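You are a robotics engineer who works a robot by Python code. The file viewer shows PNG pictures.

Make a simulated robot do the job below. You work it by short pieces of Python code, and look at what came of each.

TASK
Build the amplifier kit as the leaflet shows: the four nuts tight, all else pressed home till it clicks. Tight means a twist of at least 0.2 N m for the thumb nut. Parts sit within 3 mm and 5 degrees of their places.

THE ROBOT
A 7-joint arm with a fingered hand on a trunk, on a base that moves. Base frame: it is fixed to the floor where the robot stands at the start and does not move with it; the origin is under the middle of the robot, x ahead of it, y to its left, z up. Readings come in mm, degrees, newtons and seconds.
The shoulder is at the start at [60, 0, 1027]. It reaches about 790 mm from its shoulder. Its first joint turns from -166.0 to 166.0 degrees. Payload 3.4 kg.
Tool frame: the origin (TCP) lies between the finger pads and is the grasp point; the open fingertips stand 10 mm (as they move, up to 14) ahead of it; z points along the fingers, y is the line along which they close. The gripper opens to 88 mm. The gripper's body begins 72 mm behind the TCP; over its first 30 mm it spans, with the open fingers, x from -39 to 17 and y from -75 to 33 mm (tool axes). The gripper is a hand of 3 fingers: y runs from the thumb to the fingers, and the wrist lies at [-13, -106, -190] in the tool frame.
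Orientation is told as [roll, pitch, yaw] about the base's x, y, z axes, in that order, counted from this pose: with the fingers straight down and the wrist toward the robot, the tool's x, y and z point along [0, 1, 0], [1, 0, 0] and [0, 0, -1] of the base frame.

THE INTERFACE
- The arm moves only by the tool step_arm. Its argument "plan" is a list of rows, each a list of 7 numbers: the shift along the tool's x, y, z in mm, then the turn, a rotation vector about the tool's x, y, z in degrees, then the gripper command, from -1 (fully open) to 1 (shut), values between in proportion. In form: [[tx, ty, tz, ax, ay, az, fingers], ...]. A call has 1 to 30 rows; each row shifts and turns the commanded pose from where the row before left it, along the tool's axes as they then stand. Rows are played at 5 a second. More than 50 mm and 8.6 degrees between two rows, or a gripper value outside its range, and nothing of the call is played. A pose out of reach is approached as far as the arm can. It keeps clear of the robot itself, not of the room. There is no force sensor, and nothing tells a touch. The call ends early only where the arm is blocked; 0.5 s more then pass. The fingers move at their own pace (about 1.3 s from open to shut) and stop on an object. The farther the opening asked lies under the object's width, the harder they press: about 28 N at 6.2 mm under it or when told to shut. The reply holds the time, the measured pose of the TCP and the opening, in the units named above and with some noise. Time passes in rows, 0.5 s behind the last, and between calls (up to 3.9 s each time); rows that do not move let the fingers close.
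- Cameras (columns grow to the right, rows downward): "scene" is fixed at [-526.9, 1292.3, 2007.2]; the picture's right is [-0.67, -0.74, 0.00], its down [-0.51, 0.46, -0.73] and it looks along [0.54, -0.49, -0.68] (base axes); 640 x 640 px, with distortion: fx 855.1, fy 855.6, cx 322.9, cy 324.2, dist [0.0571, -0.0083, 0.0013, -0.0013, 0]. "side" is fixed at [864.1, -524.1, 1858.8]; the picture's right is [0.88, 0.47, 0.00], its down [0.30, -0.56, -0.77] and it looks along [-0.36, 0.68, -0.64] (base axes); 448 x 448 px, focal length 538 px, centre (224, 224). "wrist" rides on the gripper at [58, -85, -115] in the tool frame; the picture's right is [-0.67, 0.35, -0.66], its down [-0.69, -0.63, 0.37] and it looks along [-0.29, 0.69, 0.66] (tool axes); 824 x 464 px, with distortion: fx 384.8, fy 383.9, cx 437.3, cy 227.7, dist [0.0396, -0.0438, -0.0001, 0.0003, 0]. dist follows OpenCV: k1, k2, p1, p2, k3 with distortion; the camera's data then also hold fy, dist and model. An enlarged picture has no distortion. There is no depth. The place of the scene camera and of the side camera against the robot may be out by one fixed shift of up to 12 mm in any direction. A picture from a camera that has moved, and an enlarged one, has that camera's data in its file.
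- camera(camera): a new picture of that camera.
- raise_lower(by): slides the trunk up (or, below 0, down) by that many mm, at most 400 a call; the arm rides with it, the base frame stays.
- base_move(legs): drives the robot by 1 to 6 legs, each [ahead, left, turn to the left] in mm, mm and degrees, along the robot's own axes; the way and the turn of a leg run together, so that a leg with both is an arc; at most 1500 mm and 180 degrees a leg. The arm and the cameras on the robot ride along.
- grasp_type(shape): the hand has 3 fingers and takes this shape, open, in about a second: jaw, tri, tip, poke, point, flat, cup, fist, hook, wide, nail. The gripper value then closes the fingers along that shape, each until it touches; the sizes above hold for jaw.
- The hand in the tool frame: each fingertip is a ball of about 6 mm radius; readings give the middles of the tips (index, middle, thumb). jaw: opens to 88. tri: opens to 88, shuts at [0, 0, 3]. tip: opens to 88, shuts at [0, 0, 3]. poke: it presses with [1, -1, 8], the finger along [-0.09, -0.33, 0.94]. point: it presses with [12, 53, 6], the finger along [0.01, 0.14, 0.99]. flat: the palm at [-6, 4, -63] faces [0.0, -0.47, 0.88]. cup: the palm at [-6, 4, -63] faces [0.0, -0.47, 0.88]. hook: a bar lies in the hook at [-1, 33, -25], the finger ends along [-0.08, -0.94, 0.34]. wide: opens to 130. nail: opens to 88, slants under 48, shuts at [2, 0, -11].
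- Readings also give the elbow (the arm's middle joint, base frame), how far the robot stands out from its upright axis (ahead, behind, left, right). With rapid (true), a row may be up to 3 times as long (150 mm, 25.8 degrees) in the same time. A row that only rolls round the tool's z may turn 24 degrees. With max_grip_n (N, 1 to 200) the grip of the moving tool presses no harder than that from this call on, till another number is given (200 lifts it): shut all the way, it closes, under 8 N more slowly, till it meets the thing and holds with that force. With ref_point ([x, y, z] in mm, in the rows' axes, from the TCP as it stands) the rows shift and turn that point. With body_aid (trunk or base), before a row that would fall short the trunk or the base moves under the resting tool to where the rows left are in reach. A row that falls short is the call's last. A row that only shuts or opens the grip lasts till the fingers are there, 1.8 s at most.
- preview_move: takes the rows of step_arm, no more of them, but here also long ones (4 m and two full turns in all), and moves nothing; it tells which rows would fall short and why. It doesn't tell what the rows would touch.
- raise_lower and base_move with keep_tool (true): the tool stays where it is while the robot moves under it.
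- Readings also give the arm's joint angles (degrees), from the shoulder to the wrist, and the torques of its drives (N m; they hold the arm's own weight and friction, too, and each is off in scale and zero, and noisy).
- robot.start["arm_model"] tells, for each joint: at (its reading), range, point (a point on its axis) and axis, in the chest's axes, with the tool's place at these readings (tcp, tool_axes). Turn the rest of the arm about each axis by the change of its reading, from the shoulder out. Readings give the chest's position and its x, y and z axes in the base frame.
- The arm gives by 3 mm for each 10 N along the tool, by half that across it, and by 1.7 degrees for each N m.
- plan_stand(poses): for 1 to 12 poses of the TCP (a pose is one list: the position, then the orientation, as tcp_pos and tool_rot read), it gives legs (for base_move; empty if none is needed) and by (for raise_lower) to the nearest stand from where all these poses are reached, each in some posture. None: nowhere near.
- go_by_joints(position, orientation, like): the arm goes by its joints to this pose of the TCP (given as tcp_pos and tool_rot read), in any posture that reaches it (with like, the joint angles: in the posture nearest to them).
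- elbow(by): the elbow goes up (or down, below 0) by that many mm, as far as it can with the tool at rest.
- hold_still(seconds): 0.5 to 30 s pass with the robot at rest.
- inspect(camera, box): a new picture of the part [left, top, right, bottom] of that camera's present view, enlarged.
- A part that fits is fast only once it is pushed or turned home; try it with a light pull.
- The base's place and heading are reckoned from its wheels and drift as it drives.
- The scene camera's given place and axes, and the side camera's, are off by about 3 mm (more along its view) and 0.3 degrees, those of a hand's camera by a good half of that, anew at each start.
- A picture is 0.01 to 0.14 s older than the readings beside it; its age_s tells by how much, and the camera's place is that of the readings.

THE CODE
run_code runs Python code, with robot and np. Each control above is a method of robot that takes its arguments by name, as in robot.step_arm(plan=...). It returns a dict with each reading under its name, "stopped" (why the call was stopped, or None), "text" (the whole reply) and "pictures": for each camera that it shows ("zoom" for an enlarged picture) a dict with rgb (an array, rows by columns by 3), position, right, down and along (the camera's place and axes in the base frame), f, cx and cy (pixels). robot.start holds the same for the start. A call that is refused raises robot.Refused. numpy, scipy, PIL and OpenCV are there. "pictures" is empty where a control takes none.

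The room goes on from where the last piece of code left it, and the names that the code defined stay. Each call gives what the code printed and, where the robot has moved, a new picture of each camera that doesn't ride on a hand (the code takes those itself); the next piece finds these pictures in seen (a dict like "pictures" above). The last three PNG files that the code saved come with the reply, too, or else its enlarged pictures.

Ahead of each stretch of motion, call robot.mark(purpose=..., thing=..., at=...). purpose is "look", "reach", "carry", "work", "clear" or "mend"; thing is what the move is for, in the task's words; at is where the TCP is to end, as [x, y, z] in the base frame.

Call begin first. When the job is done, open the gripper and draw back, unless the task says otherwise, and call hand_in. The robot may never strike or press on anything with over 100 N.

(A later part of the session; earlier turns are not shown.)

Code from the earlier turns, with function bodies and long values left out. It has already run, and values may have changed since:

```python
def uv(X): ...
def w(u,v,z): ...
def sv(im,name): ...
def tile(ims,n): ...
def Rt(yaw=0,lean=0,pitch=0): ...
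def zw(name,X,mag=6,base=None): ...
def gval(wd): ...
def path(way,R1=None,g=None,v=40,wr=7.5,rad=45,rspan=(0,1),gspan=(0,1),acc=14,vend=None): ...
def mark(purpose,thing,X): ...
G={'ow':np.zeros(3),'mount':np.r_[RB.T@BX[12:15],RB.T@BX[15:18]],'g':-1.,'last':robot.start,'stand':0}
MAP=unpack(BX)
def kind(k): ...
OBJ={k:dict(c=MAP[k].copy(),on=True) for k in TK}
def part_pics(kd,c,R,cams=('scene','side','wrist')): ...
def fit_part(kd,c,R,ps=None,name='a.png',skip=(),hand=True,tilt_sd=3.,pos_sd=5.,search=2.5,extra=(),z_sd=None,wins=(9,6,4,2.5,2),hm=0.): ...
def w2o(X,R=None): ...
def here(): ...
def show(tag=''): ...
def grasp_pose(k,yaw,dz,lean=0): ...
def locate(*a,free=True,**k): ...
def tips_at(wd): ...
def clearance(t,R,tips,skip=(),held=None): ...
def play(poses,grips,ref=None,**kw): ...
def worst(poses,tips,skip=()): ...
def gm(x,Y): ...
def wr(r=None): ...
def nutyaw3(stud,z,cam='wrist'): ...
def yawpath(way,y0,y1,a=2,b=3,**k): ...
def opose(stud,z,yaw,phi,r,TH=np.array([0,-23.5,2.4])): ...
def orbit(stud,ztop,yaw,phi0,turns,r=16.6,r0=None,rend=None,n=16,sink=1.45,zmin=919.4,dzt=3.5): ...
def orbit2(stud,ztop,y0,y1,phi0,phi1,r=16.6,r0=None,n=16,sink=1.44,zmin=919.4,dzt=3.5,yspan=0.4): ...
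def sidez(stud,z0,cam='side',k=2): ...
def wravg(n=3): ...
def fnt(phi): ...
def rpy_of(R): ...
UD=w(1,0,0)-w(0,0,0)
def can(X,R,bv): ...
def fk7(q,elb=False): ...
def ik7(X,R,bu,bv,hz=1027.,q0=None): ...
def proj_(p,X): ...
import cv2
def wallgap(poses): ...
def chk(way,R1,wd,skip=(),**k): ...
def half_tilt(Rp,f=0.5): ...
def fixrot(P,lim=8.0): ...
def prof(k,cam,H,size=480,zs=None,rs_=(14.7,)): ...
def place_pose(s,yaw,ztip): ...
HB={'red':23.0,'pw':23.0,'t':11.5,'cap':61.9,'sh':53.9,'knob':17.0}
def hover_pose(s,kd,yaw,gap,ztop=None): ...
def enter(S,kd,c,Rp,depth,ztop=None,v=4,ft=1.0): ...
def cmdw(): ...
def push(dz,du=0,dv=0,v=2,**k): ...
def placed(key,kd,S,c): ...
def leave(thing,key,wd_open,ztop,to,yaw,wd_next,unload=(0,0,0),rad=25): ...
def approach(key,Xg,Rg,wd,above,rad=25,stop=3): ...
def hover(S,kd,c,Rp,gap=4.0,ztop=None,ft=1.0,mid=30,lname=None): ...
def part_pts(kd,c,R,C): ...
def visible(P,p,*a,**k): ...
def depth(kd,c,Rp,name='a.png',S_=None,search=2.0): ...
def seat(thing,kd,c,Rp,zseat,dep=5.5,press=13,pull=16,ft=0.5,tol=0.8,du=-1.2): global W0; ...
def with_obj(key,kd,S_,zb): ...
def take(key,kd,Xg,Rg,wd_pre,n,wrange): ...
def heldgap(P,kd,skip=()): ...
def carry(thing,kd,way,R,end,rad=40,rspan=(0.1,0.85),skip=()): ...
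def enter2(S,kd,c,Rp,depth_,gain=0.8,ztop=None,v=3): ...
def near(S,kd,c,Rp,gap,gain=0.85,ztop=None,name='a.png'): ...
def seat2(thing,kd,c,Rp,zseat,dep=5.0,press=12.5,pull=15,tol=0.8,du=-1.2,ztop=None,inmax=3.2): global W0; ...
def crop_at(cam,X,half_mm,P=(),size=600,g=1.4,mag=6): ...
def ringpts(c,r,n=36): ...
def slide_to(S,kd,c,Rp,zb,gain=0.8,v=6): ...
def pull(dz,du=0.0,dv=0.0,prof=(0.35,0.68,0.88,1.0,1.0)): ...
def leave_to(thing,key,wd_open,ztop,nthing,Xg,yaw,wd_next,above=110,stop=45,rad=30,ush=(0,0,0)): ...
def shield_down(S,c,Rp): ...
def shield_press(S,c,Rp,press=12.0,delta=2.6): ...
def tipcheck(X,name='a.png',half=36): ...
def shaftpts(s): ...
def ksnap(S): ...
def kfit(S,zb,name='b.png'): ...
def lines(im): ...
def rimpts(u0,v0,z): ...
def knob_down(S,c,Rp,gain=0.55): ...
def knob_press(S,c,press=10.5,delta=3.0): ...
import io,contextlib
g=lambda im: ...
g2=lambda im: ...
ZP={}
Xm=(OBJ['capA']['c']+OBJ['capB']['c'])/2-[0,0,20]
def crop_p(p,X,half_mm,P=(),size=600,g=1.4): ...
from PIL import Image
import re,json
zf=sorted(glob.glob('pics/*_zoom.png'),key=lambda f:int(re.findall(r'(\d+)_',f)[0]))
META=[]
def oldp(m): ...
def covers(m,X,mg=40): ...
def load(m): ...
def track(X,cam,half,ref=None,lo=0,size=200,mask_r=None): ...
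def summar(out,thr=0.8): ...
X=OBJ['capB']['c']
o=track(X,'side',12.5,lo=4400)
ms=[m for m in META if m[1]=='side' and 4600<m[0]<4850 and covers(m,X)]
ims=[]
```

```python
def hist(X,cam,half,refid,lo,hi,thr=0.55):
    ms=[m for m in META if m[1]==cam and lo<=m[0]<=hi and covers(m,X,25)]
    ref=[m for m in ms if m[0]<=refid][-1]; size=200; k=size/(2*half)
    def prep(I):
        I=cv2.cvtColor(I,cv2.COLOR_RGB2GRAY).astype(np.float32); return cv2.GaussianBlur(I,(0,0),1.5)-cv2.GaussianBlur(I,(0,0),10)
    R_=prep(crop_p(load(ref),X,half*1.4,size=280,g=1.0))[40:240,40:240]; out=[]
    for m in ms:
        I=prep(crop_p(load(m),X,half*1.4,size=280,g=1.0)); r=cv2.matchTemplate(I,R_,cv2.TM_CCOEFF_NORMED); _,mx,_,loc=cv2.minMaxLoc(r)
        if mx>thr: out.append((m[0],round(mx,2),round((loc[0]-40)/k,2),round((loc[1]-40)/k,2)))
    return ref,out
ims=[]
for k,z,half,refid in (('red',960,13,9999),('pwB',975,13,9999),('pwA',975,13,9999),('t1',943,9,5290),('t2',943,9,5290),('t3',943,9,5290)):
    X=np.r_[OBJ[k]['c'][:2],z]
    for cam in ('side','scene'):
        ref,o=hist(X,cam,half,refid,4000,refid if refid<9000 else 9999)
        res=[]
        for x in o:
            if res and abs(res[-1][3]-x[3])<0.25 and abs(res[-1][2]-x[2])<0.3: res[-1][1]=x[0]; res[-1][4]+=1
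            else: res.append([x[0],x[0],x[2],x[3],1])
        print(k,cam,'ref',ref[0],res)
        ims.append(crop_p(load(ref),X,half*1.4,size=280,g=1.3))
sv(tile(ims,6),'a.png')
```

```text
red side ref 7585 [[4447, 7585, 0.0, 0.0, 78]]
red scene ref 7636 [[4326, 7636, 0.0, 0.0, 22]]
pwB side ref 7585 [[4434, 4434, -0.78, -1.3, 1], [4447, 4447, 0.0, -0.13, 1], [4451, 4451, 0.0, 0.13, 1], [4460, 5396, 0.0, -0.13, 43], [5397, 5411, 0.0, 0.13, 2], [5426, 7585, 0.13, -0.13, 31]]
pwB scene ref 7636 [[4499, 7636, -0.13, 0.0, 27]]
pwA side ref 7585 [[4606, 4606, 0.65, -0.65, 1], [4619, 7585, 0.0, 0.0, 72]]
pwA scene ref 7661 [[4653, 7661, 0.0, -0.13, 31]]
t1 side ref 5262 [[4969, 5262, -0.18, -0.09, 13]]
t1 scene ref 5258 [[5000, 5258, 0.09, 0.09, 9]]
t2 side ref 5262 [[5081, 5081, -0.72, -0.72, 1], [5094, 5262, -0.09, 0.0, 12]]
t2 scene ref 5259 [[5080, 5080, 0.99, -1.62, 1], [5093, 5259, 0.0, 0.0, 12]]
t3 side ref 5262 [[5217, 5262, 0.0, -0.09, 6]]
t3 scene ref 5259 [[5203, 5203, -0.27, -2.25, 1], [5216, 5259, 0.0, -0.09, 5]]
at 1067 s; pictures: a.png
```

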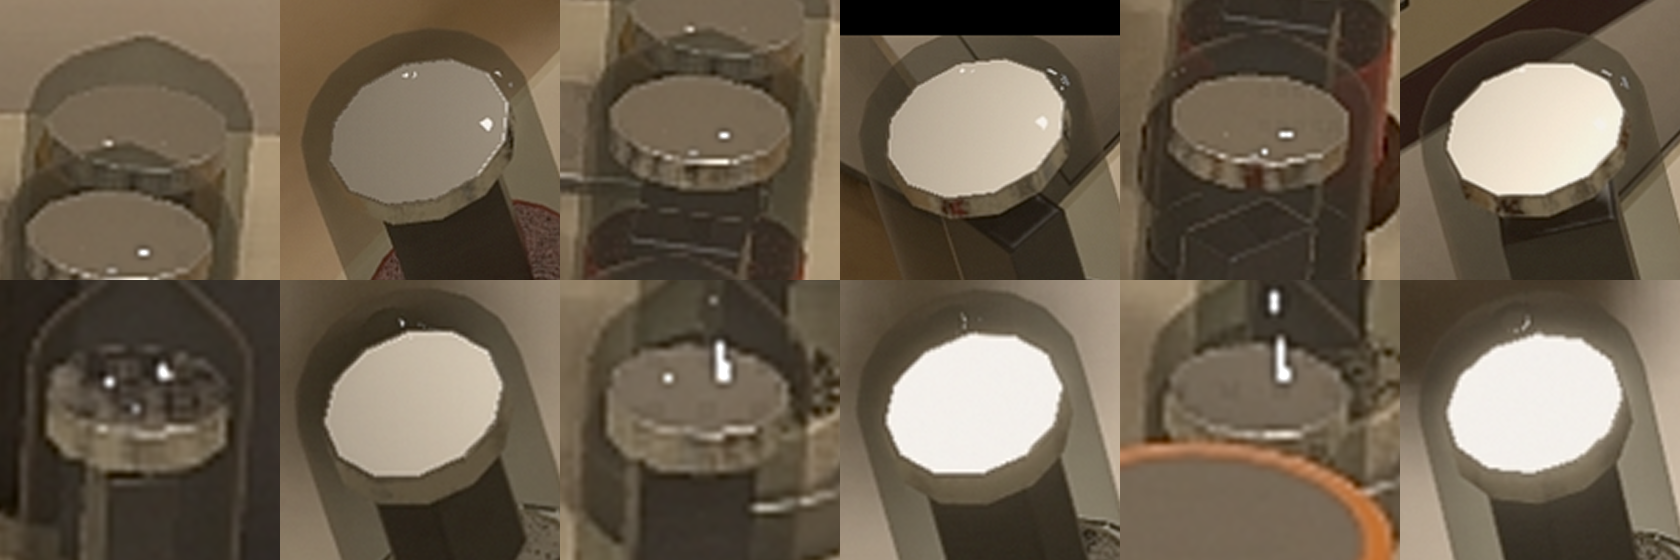

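```python
def hist2(X,cam,half,refid,lo,hi,thr=0.5,sr=9.0):
    ms=[m for m in META if m[1]==cam and lo<=m[0]<=hi and covers(m,X,25)]
    ref=[m for m in ms if m[0]<=refid][-1]; k=8.0; n=int(2*half*k); N=int(2*(half+sr)*k); o=(N-n)//2
    def prep(I):
        I=cv2.cvtColor(I,cv2.COLOR_RGB2GRAY).astype(np.float32); I=np.log(I+8); return cv2.GaussianBlur(I,(0,0),1.5)-cv2.GaussianBlur(I,(0,0),10)
    R_=prep(crop_p(load(ref),X,half+sr,size=N,g=1.0))[o:o+n,o:o+n]; out=[]
    for m in ms:
        I=prep(crop_p(load(m),X,half+sr,size=N,g=1.0)); r=cv2.matchTemplate(I,R_,cv2.TM_CCOEFF_NORMED); _,mx,_,loc=cv2.minMaxLoc(r)
        if mx>thr: out.append((m[0],round(mx,2),round((loc[0]-o)/k,2),round((loc[1]-o)/k,2)))
    res=[]
    for x in out:
        if res and abs(res[-1][3]-x[3])<0.26 and abs(res[-1][2]-x[2])<0.3: res[-1][1]=x[0]; res[-1][4]+=1
        else: res.append([x[0],x[0],x[2],x[3],1])
    return ref,res
ims=[]
for k,z,half in (('black',968,18),('blue',952,16)):
    X=np.r_[OBJ[k]['c'][:2],z]
    for cam in ('side','scene'):
        ref,res=hist2(X,cam,half,9999,0,9999); print(k,cam,ref[0],res)
        ims.append(crop_p(load(ref),X,half,size=280,g=1.5))
sv(tile(ims,4),'a.png')
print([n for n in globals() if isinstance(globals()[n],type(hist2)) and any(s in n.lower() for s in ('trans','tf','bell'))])
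```

```text
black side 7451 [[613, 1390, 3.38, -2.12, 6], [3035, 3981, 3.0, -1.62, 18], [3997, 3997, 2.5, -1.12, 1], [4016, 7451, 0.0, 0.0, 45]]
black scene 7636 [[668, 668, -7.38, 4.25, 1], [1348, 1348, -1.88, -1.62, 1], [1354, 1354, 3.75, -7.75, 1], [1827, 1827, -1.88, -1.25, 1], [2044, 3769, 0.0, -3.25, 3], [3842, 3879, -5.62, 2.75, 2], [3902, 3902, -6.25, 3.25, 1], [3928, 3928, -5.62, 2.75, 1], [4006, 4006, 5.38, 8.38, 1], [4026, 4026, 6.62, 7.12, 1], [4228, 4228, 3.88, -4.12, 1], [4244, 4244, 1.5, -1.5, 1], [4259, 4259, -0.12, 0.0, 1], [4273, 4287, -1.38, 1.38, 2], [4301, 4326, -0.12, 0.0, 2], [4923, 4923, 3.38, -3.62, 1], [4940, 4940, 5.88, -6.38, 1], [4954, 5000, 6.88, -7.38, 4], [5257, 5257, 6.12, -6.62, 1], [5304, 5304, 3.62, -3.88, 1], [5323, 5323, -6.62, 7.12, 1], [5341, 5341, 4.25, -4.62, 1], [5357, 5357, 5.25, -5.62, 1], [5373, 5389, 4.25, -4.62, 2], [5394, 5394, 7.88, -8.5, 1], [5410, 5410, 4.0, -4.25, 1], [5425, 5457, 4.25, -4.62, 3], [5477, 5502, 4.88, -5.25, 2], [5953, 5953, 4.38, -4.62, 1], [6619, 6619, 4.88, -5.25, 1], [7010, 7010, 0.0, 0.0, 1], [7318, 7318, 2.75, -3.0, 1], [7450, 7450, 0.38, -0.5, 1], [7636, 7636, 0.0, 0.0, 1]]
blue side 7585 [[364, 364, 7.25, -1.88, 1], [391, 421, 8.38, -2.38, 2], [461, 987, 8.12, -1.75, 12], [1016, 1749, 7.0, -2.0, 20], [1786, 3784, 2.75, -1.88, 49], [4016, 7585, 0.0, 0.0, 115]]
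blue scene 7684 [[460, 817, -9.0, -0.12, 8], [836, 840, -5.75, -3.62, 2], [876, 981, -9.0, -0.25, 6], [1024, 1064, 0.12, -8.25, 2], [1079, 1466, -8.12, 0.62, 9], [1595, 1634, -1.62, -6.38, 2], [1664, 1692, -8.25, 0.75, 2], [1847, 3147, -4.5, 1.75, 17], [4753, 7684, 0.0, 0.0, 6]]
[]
at 1067 s; pictures: a.png
```

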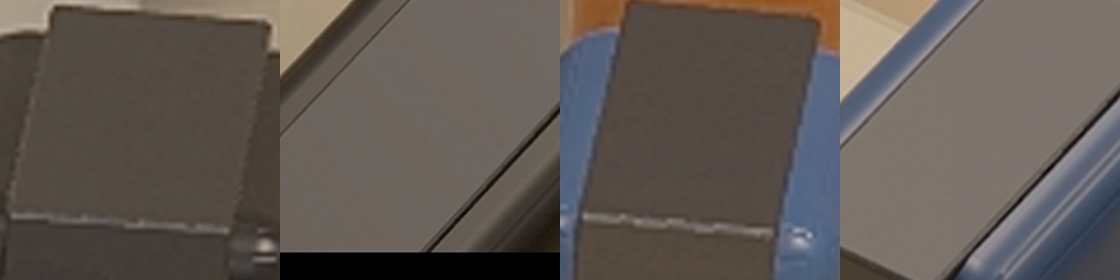

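```python
OBJ['capB']['c']=w(567.1,775.35,965.0)
GOFF=[1.5,1.0]
for yw in (15,22,28,35):
    X,R=grasp_pose('capB',yw,-15); print(yw,clearance(X,R,tips_at(50),('capB',)),ik7(X,R,68,479))
Xg,Rg=grasp_pose('capB',28,-15)
way=[Xg+[0,0,62],Xg+[0,0,3]]
print(chk(way,Rg,50,rad=28), chk(way[:1],Rg,88,rad=28))
mark('mend','capacitor',Xg)
P,Gp=path(way,Rg,gval(50),rspan=(0.0,0.6),gspan=(0.0,0.45),rad=28)
print(len(P),np.round(Gp,2))
r_=play(P,list(Gp)); show()
locate(5,name='loc.png')
t,Rh=G['true'][1:]; print('in hand',Rh.T@(OBJ['capB']['c']-t))
```

```text
15 (6.0, 'capA', 7) (array([-37.,  24.,  -0.,  94., -27.,  30.,  42.]), np.float64(0.0))
22 (7.2, 'capA', 7) (array([-36.,  23.,  -0.,  95., -18.,  27.,  27.]), np.float64(0.0))
28 (9.2, 'capA', 7) (array([-34.,  23.,  -0.,  95.,  -9.,  26.,  13.]), np.float64(0.0))
35 (12.5, 'capA', 7) (array([-32.,  23.,   0.,  95.,   4.,  25.,  -5.]), np.float64(0.0))
(9, (7.5, 'capB', 9, 28)) (8, (27.2, 'pwA', 3, 28))
9 [-0.95 -0.78 -0.51 -0.2  -0.14 -0.14 -0.14 -0.14 -0.14]
 t 1069.7 tcp uv [566.54 774.53 954.63] rpy [-0.09 -0.05 27.85] meas-cmd [-0.72 -2.62  1.63] [-0.03 -0.1  -0.15] open 51.8 tips [[4.9, 30.6, 4.6], [-9.3, 31.0, 2.7], [0.1, -32.0, 2.7]] 
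locate: tcp uv [566.16 775.42 954.21] rpy [-0.05 -0.08 27.99] shift [-0.38  0.89 -0.43] rot [0.05 0.01 0.14] (0.43, 0.87) n 847 sd [0.06 0.04 0.06] 
in hand [ -0.52   0.82 -10.79]
at 1070 s; pictures: scene, side, loc.png
```

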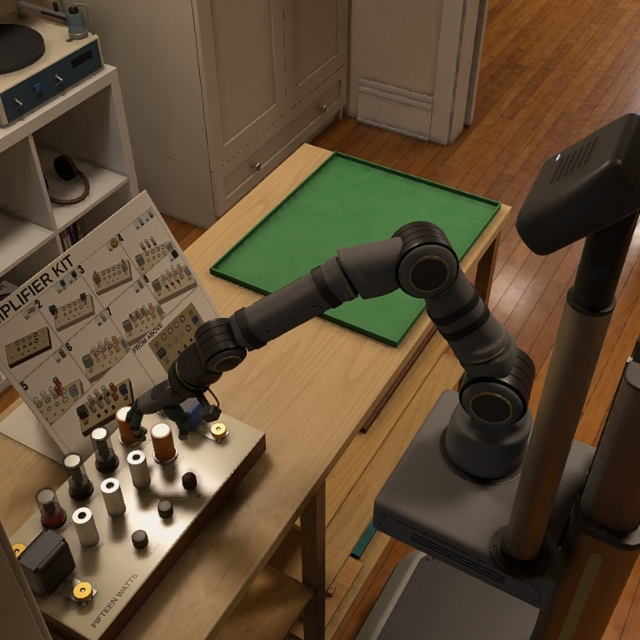

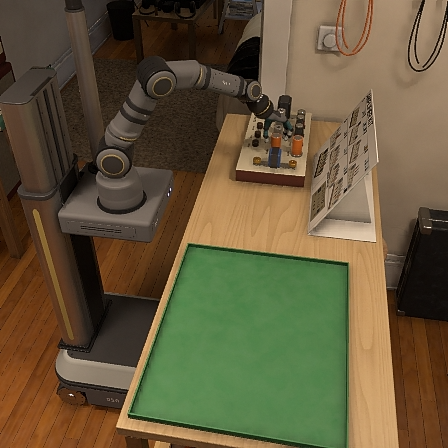

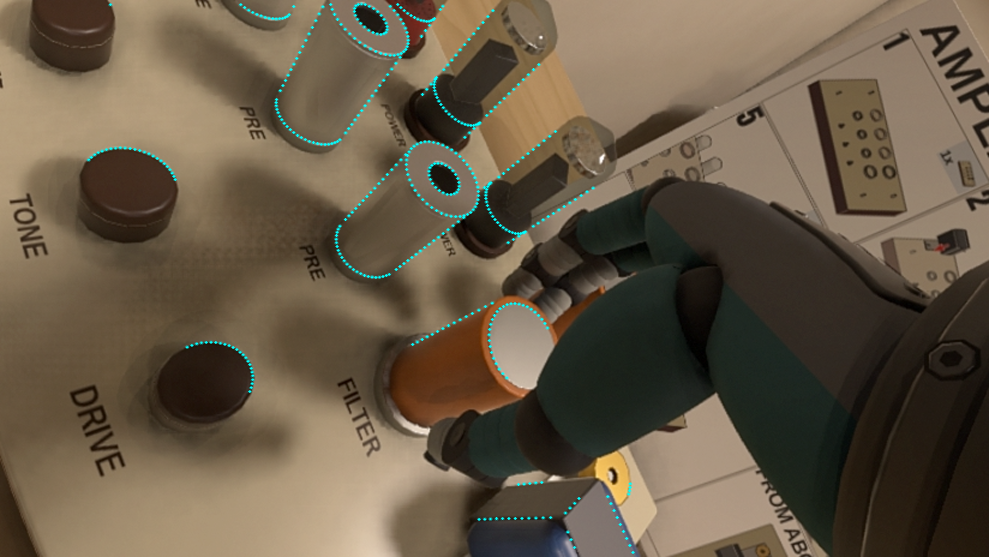

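```python
S='s_capF'
c,Rp=take('capB','cap',Xg,Rg,42,15,(20,34))
G['held'][0][:]=[-1.5,-1.0,-15.0]
pull(8.0,prof=(0.35,0.75,1.0)); show()
W0=wr()*np.array([1,1,1,0,0,0])
c,Rp=depth('cap',np.r_[MAP[S][:2],972.5],np.eye(3),name='a.png',search=4)
print('bottom',np.round(uv(c-Rp[:,2]*HB['cap'])-uv(MAP[S]),2),'top',c[2],'top-cmd',c[2]-cmdw()[0][2])
```

```text
t 1071.5 tcp uv [567.16 778.01 949.18] rpy [-0.07 -0.08 27.9 ] meas-cmd [-0.13  0.87 -0.82] [ 0.02 -0.11 -0.1 ] open 23.8 tips [[5.4, 15.4, 3.2], [-9.6, 17.6, 3.1], [0.5, -21.2, 2.4]] 
held [ -2.34  -1.27 -15.82] [-0.21 -0.33  0.56  0.01  0.    0.  ]
 t 1072.6 tcp uv [567.82 778.24 956.62] rpy [-0.1  -0.01 27.91] meas-cmd [ 0.53  1.1  -1.38] [-0.06 -0.07 -0.09] open 23.8 tips [[5.4, 15.4, 3.2], [-9.6, 17.6, 3.1], [0.5, -21.2, 2.4]] 
bottom 910.95 off [ 0.6 -1.1] lean [ 0.7 -0.8] in hand [ -3.7  -1.6 -15.9] cmd-true [-0.3 -0.9  1. ] F [0. 0. 0.] open 23.8 (0.36, 0.86)
bottom [-0.18 -0.23  2.47] top 972.8521977683025 top-cmd 14.852197768302517
at 1073 s; pictures: scene, side, a.png
```

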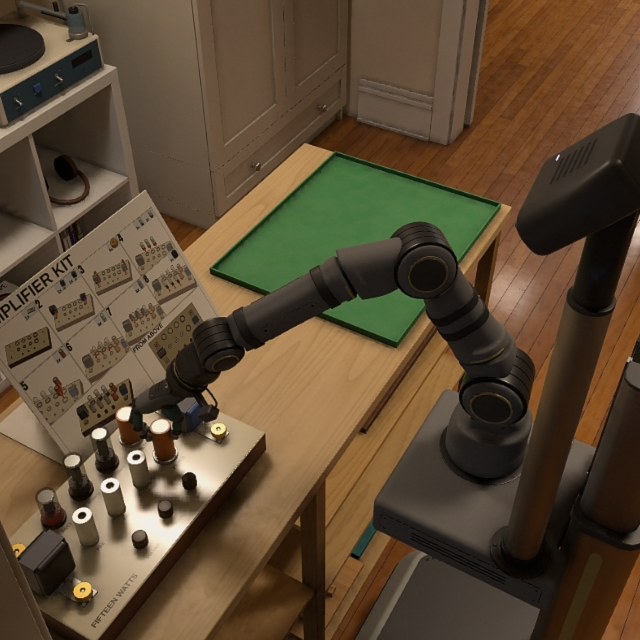

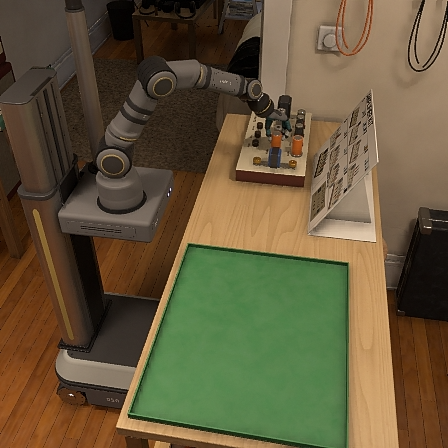

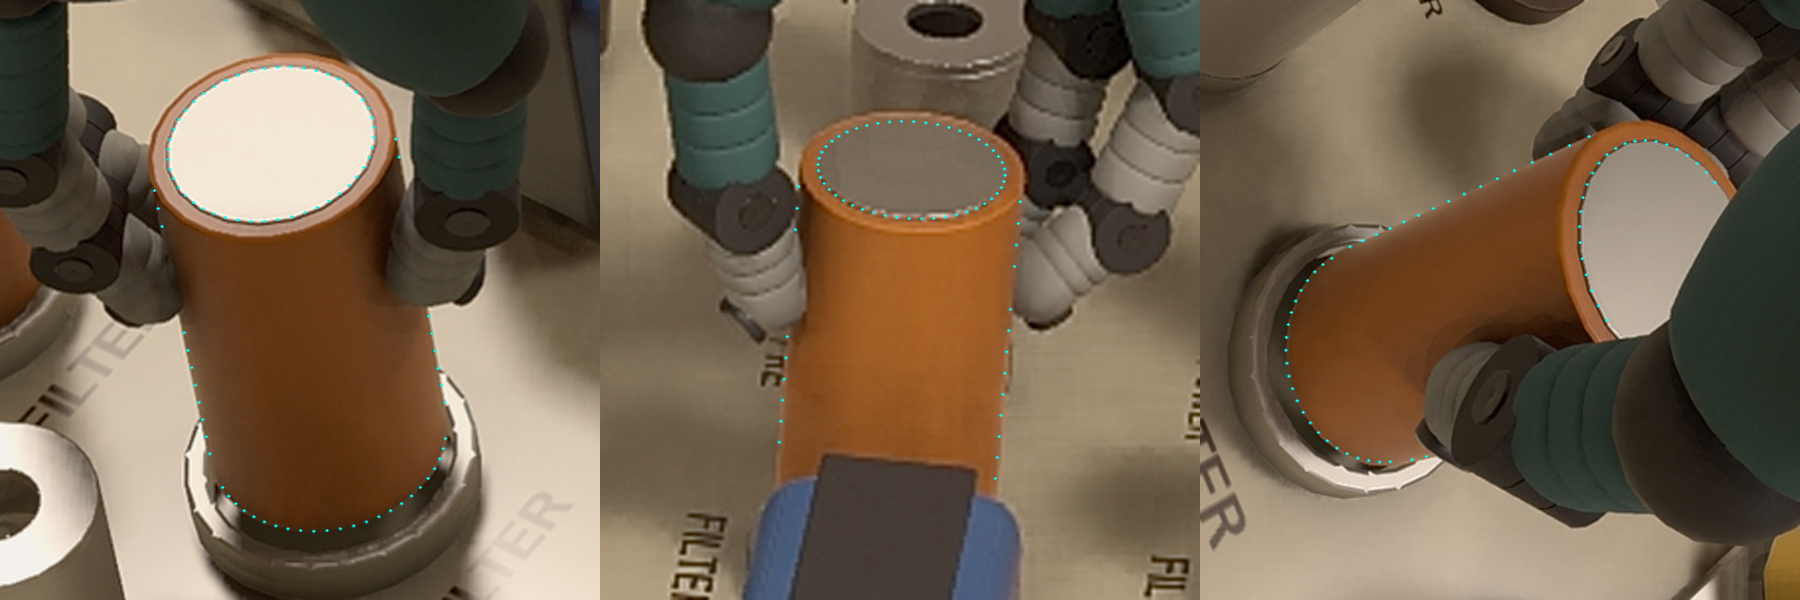

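```python
push(-9.6,du=0.0,dv=0.1,v=3)
c,Rp=depth('cap',np.r_[MAP[S][:2],965.0],np.eye(3),name='a.png',search=3)
print('top',c[2],'top-cmd',c[2]-cmdw()[0][2])
```

```text
bottom 903.32 off [ 1.1 -1.3] lean [ 0.6 -1.4] in hand [ -3.9  -1.8 -16.1] cmd-true [-0.9 -0.9 -0.7] F [ 0.8  0.8 -2. ] open 23.8 (0.2, 0.95)
top 965.2165996974372 top-cmd 16.816599697437255
at 1074 s; pictures: scene, side, a.png
```

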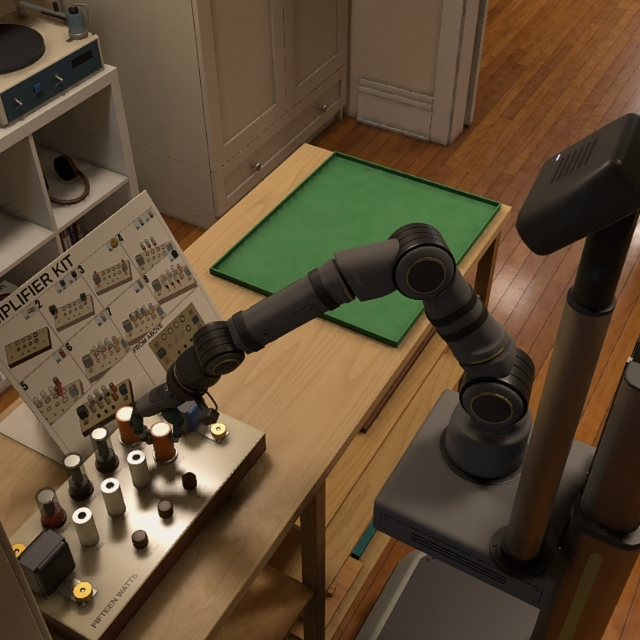

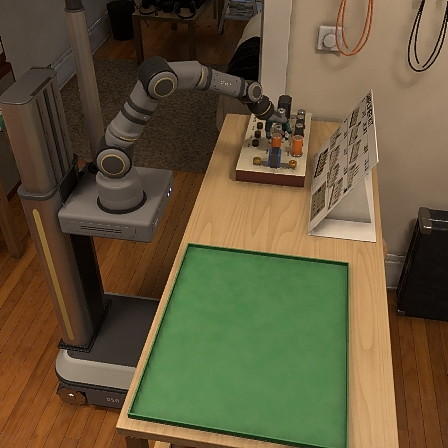

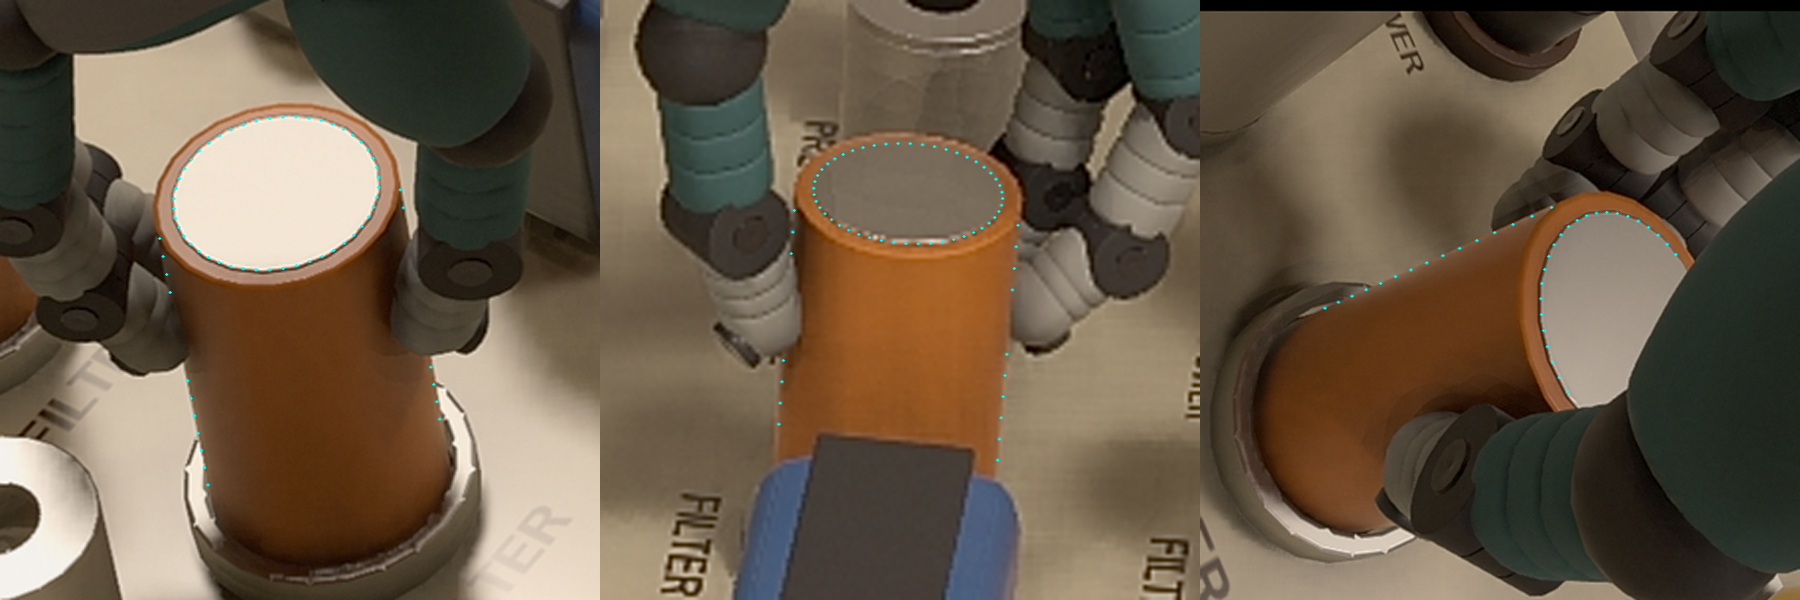

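```python
d0=c[2]-cmdw()[0][2]
mark('work','capacitor',here()[0]-[0,0,2])
push(-12.0,du=-1.5,dv=0.9,v=3,max_grip_n=20)
c,Rp=depth('cap',np.r_[MAP[S][:2],963.8],np.eye(3),name='b.png',search=2.5)
d1=c[2]-cmdw()[0][2]; print('top',c[2],'top-cmd',d0,d1)
```

```text
bottom 901.88 off [-0.1  0.1] lean [-0.  -0.2] in hand [ -3.5  -1.6 -18.1] cmd-true [-1.3 -1.1 -9.3] F [  0.9   3.  -18.7] open 22.8 (0.24, 0.93)
top 963.7820188469442 top-cmd 16.816599697437255 27.38201884694422
at 1075 s; pictures: scene, side, b.png
```

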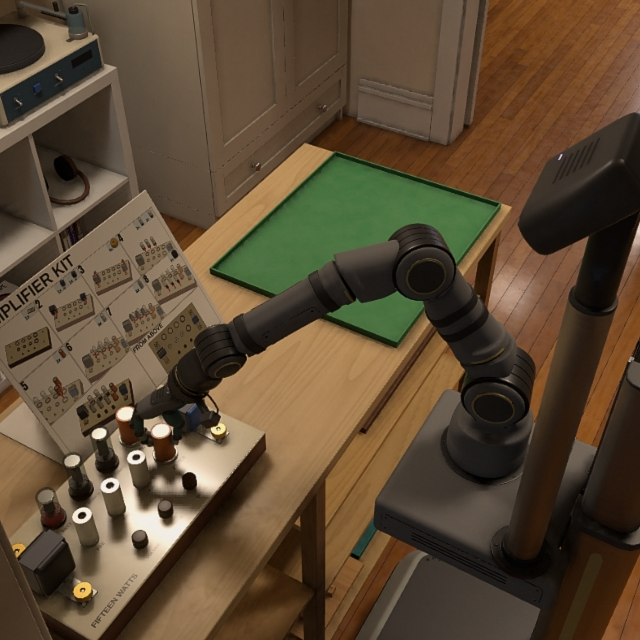

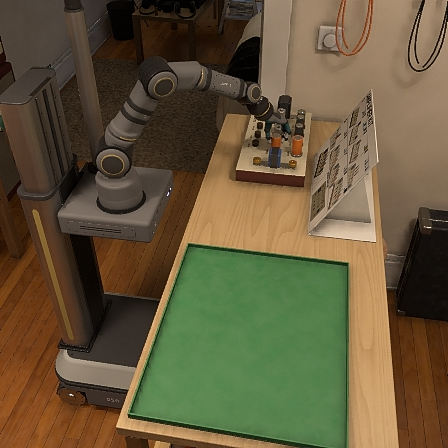

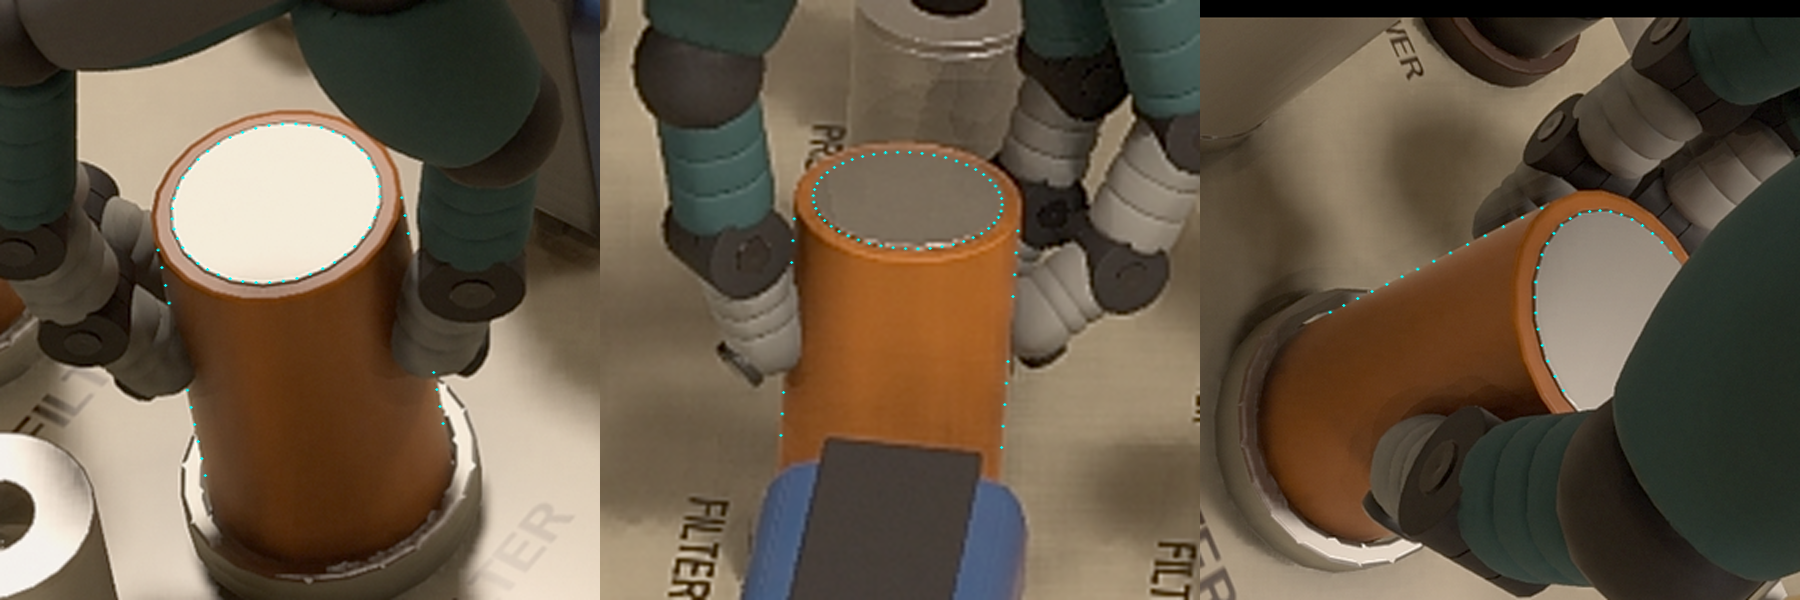

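```python
pull(d1-14.2,du=0.8,dv=0.2,prof=(0.35,0.68,0.88,1.0,1.0,1.0))
c,Rp=depth('cap',c,Rp,name='c.png',search=3)
print('top',c[2],'top-cmd',c[2]-cmdw()[0][2])
```

```text
bottom 901.87 off [-0.  0.] lean [-0.1 -0.3] in hand [ -3.7  -1.9 -16.8] cmd-true [-0.6 -1.   2.6] F [2.9 1.6 1.8] open 21.9 (0.24, 0.94)
top 963.7669256515021 top-cmd 14.184906804557954
at 1076 s; pictures: scene, side, c.png
```

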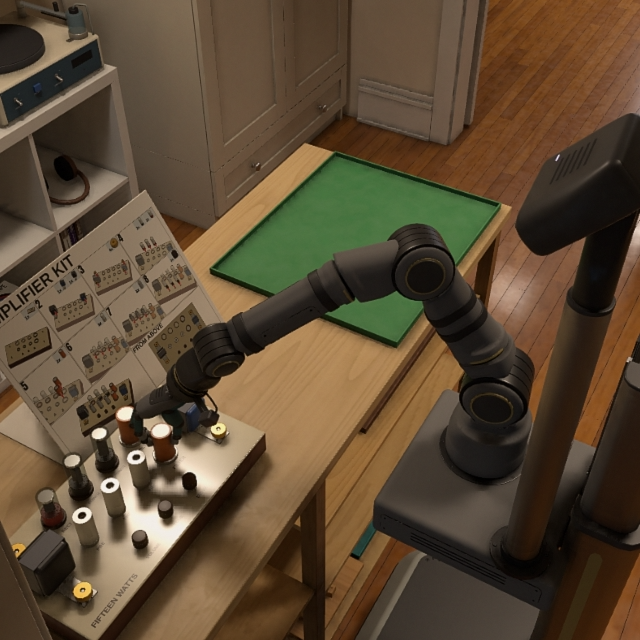

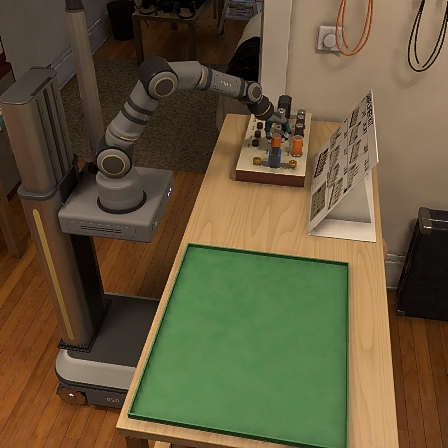

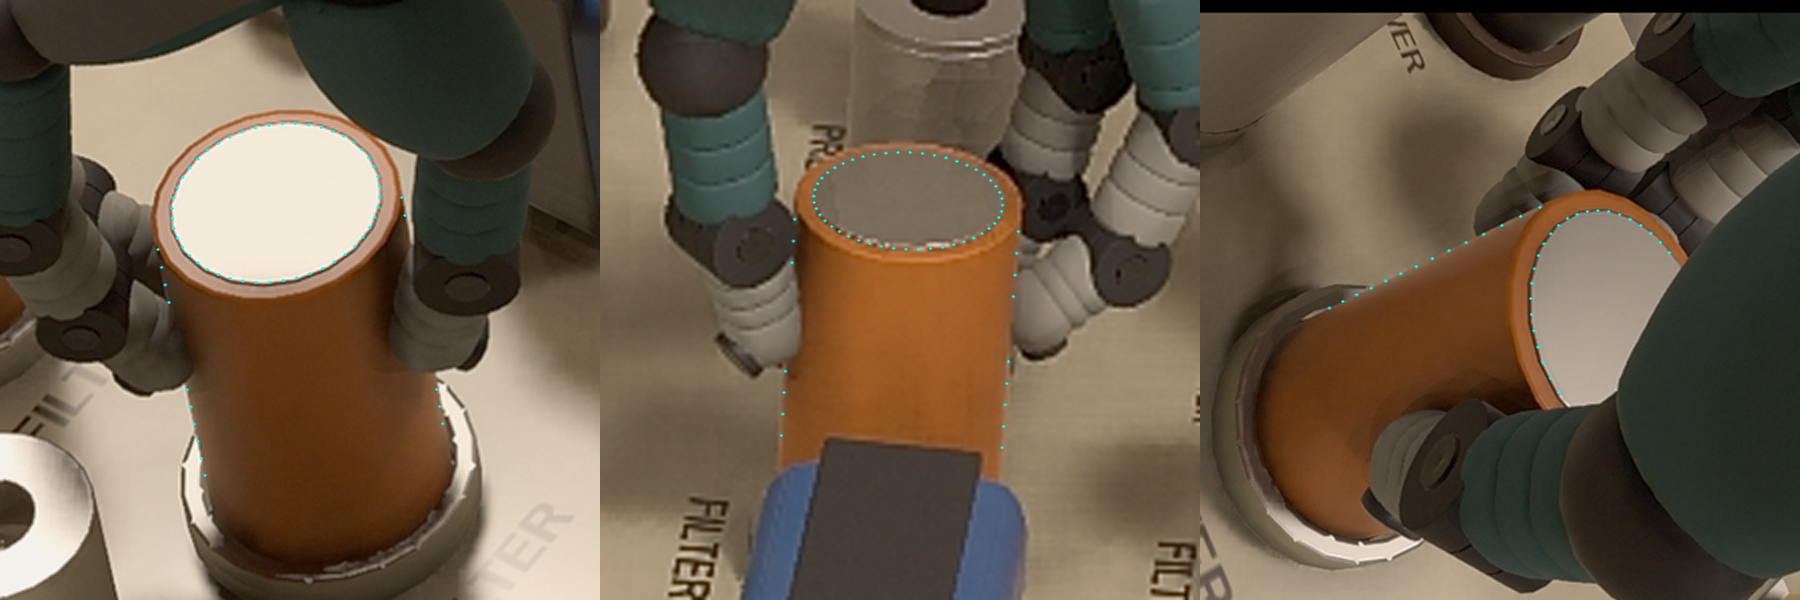

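```python
placed('capB','cap',S,c)
Xc,Rc=cmdw(); t0=Xc+[0,0,-2.0]-UD*0.3
to=w(400,690,1070); up=np.r_[t0[:2],1025]
Rend=Rt(33)
mark('clear','capacitor',to)
go=gval(48)
Ps,Gs=[w2o(t0,Rc),w2o(t0,Rc)],[G['g'],go]
save=G['cmd'],G['g']; G['cmd']=Ps[-1]; G['g']=go
P,Gp=path([up,to],Rend,gval(80),rspan=(0.3,1),gspan=(0.35,0.8),rad=30)
print(worst(P,tips_at(48),skip=('capB',)))
G['cmd'],G['g']=save
r_=play(Ps+P,Gs+list(Gp)); show()
ZP2={cam:zw(cam,Xm,mag=6) for cam in ('scene','side')}
ims=[]
for cam in ('scene','side'):
    for k in ('capA','capB'):
        cc=np.r_[OBJ[k]['c'][:2],963.7]
        P=[cc+r*np.array([np.cos(a),np.sin(a),0]) for r in (12.0,) for a in np.linspace(0,2*np.pi,40,endpoint=False)]+[cc]
        ims.append(crop_p(ZP2[cam],cc,20,P=P,size=600,g=1.0))
sv(tile(ims,2),'a.png')
```

```text
(11.7, 'capA', 7, 28)
 t 1079.9 tcp uv [ 399.45  691.39 1069.25] rpy [ 0.02 -0.02 32.97] meas-cmd [-0.56  1.38 -0.75] [ 0.03 -0.   -0.03] open 81.1 tips [[5.4, 46.4, 4.4], [-8.7, 46.1, 3.2], [-0.6, -47.2, 1.8]]
at 1080 s; pictures: scene, side, a.png
```

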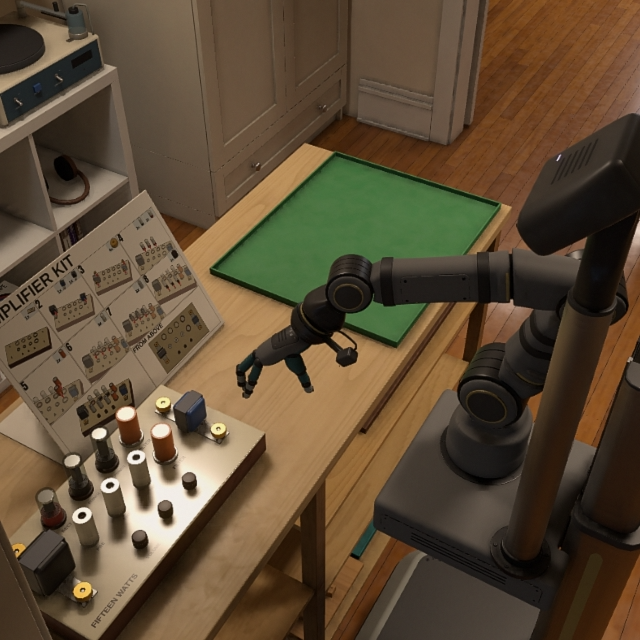

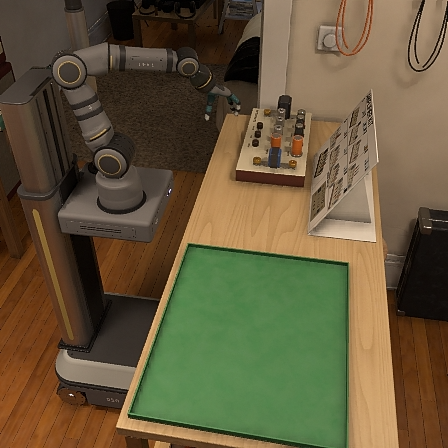

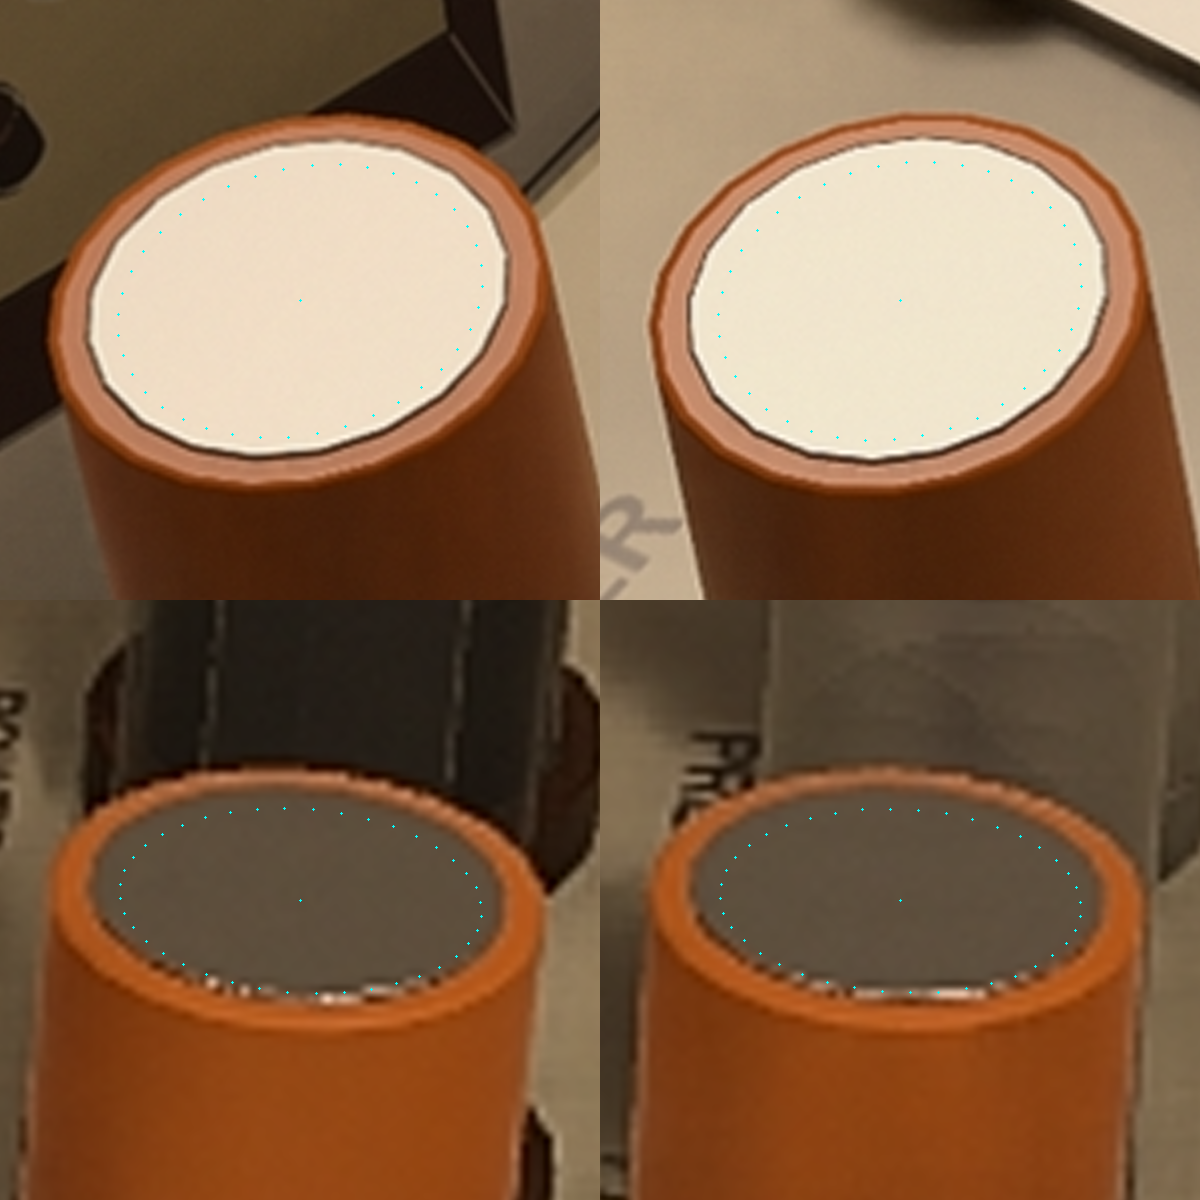

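```python
for k in ('capA','capB','sh1','sh2','sh3','knob1','knob2','knob3','red','nutBB','nutBF','nutKF'):
    o=OBJ[k]; kd=kind(k)
    with contextlib.redirect_stdout(io.StringIO()):
        cs,Rs=fit_part(kd,o['c'],np.eye(3),ps=part_pics(kd,o['c'],np.eye(3),('scene','side')),hm=-1,name=None,skip=(k,),search=1.0)[:2]
    print(k,np.round(uv(cs),2),'moved',np.round(uv(cs)-uv(o['c']),2),'lean',np.round(np.degrees(uv(Rs[:,2]+w(0,0,0))[:2]),1))
# power tubes against the pictures taken when they were pressed
for k,z,rid in (('pwA',975,4619),('pwB',975,4447)):
    X=np.r_[OBJ[k]['c'][:2],z]; ref=[m for m in META if m[0]==rid][0]
    pr=lambda I:(lambda J:cv2.GaussianBlur(J,(0,0),1.5)-cv2.GaussianBlur(J,(0,0),10))(cv2.cvtColor(I,cv2.COLOR_RGB2GRAY).astype(np.float32))
    T=pr(crop_p(zw('side',X,mag=6),X,18.2,size=280,g=1.0))[40:240,40:240]; I=pr(crop_p(load(ref),X,18.2,size=280,g=1.0))
    _,mx,_,loc=cv2.minMaxLoc(cv2.matchTemplate(I,T,cv2.TM_CCOEFF_NORMED)); print(k,round(mx,2),(np.array(loc)-40)/7.7)
a=robot.inspect(camera='scene',box=[0,370,270,640])['pictures']['zoom']['rgb']
b=robot.inspect(camera='side',box=[225,85,330,190])['pictures']['zoom']['rgb']
sv(np.hstack([cv2.resize(g(a),(950,950),interpolation=cv2.INTER_CUBIC),cv2.resize(g(b),(950,950),interpolation=cv2.INTER_CUBIC)]),'a.png')
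s0=robot.start['pictures']; now={cam:robot.camera(camera=cam)['pictures'][cam]['rgb'] for cam in('scene','side')}
sv(np.hstack([s0['scene']['rgb'],now['scene'],cv2.resize(now['side'],(640,640))]),'b.png')
```

```text
capA [637.27 774.47 963.8 ] moved [ 0.02 -0.06  0.07] lean [-0.5  0.3]
capB [567.11 775.33 963.92] moved [-0.13  0.11  0.16] lean [-0.  0.]
sh1 [569.02 955.26 963.56] moved [ 0.05  0.   -0.  ] lean [ 0.2 -0.2]
sh2 [568.4  895.31 963.56] moved [ 0.02  0.17 -0.01] lean [ 0.2 -0.1]
sh3 [567.84 835.3  963.52] moved [-0.06  0.18  0.05] lean [ 0.2 -0.1]
knob1 [498.51 924.08 922.58] moved [-0.03  0.06  0.01] lean [-1.2  0.7]
knob2 [497.79 864.15 922.5 ] moved [-0.25  0.13  0.01] lean [-1.9  0.7]
knob3 [497.21 804.21 922.5 ] moved [-0.13  0.14  0.07] lean [-1.3  0.9]
red [639.1  954.72 925.8 ] moved [ 0.06 -0.07 -0.03] lean [-0.3 -0.4]
nutBB [629.35 697.75 919.17] moved [-0.17  0.19 -0.28] lean [-0.2 -1.5]
nutBF [515.25 698.89 919.18] moved [-0.28  0.22 -0.22] lean [-0.1 -2. ]
nutKF [ 513.63 1029.06  919.18] moved [-0.1   0.36 -0.22] lean [1.5 0.5]
pwA 0.87 [0. 0.]
pwB 0.8 [0. 0.]
at 1080 s; pictures: a.png, b.png
```

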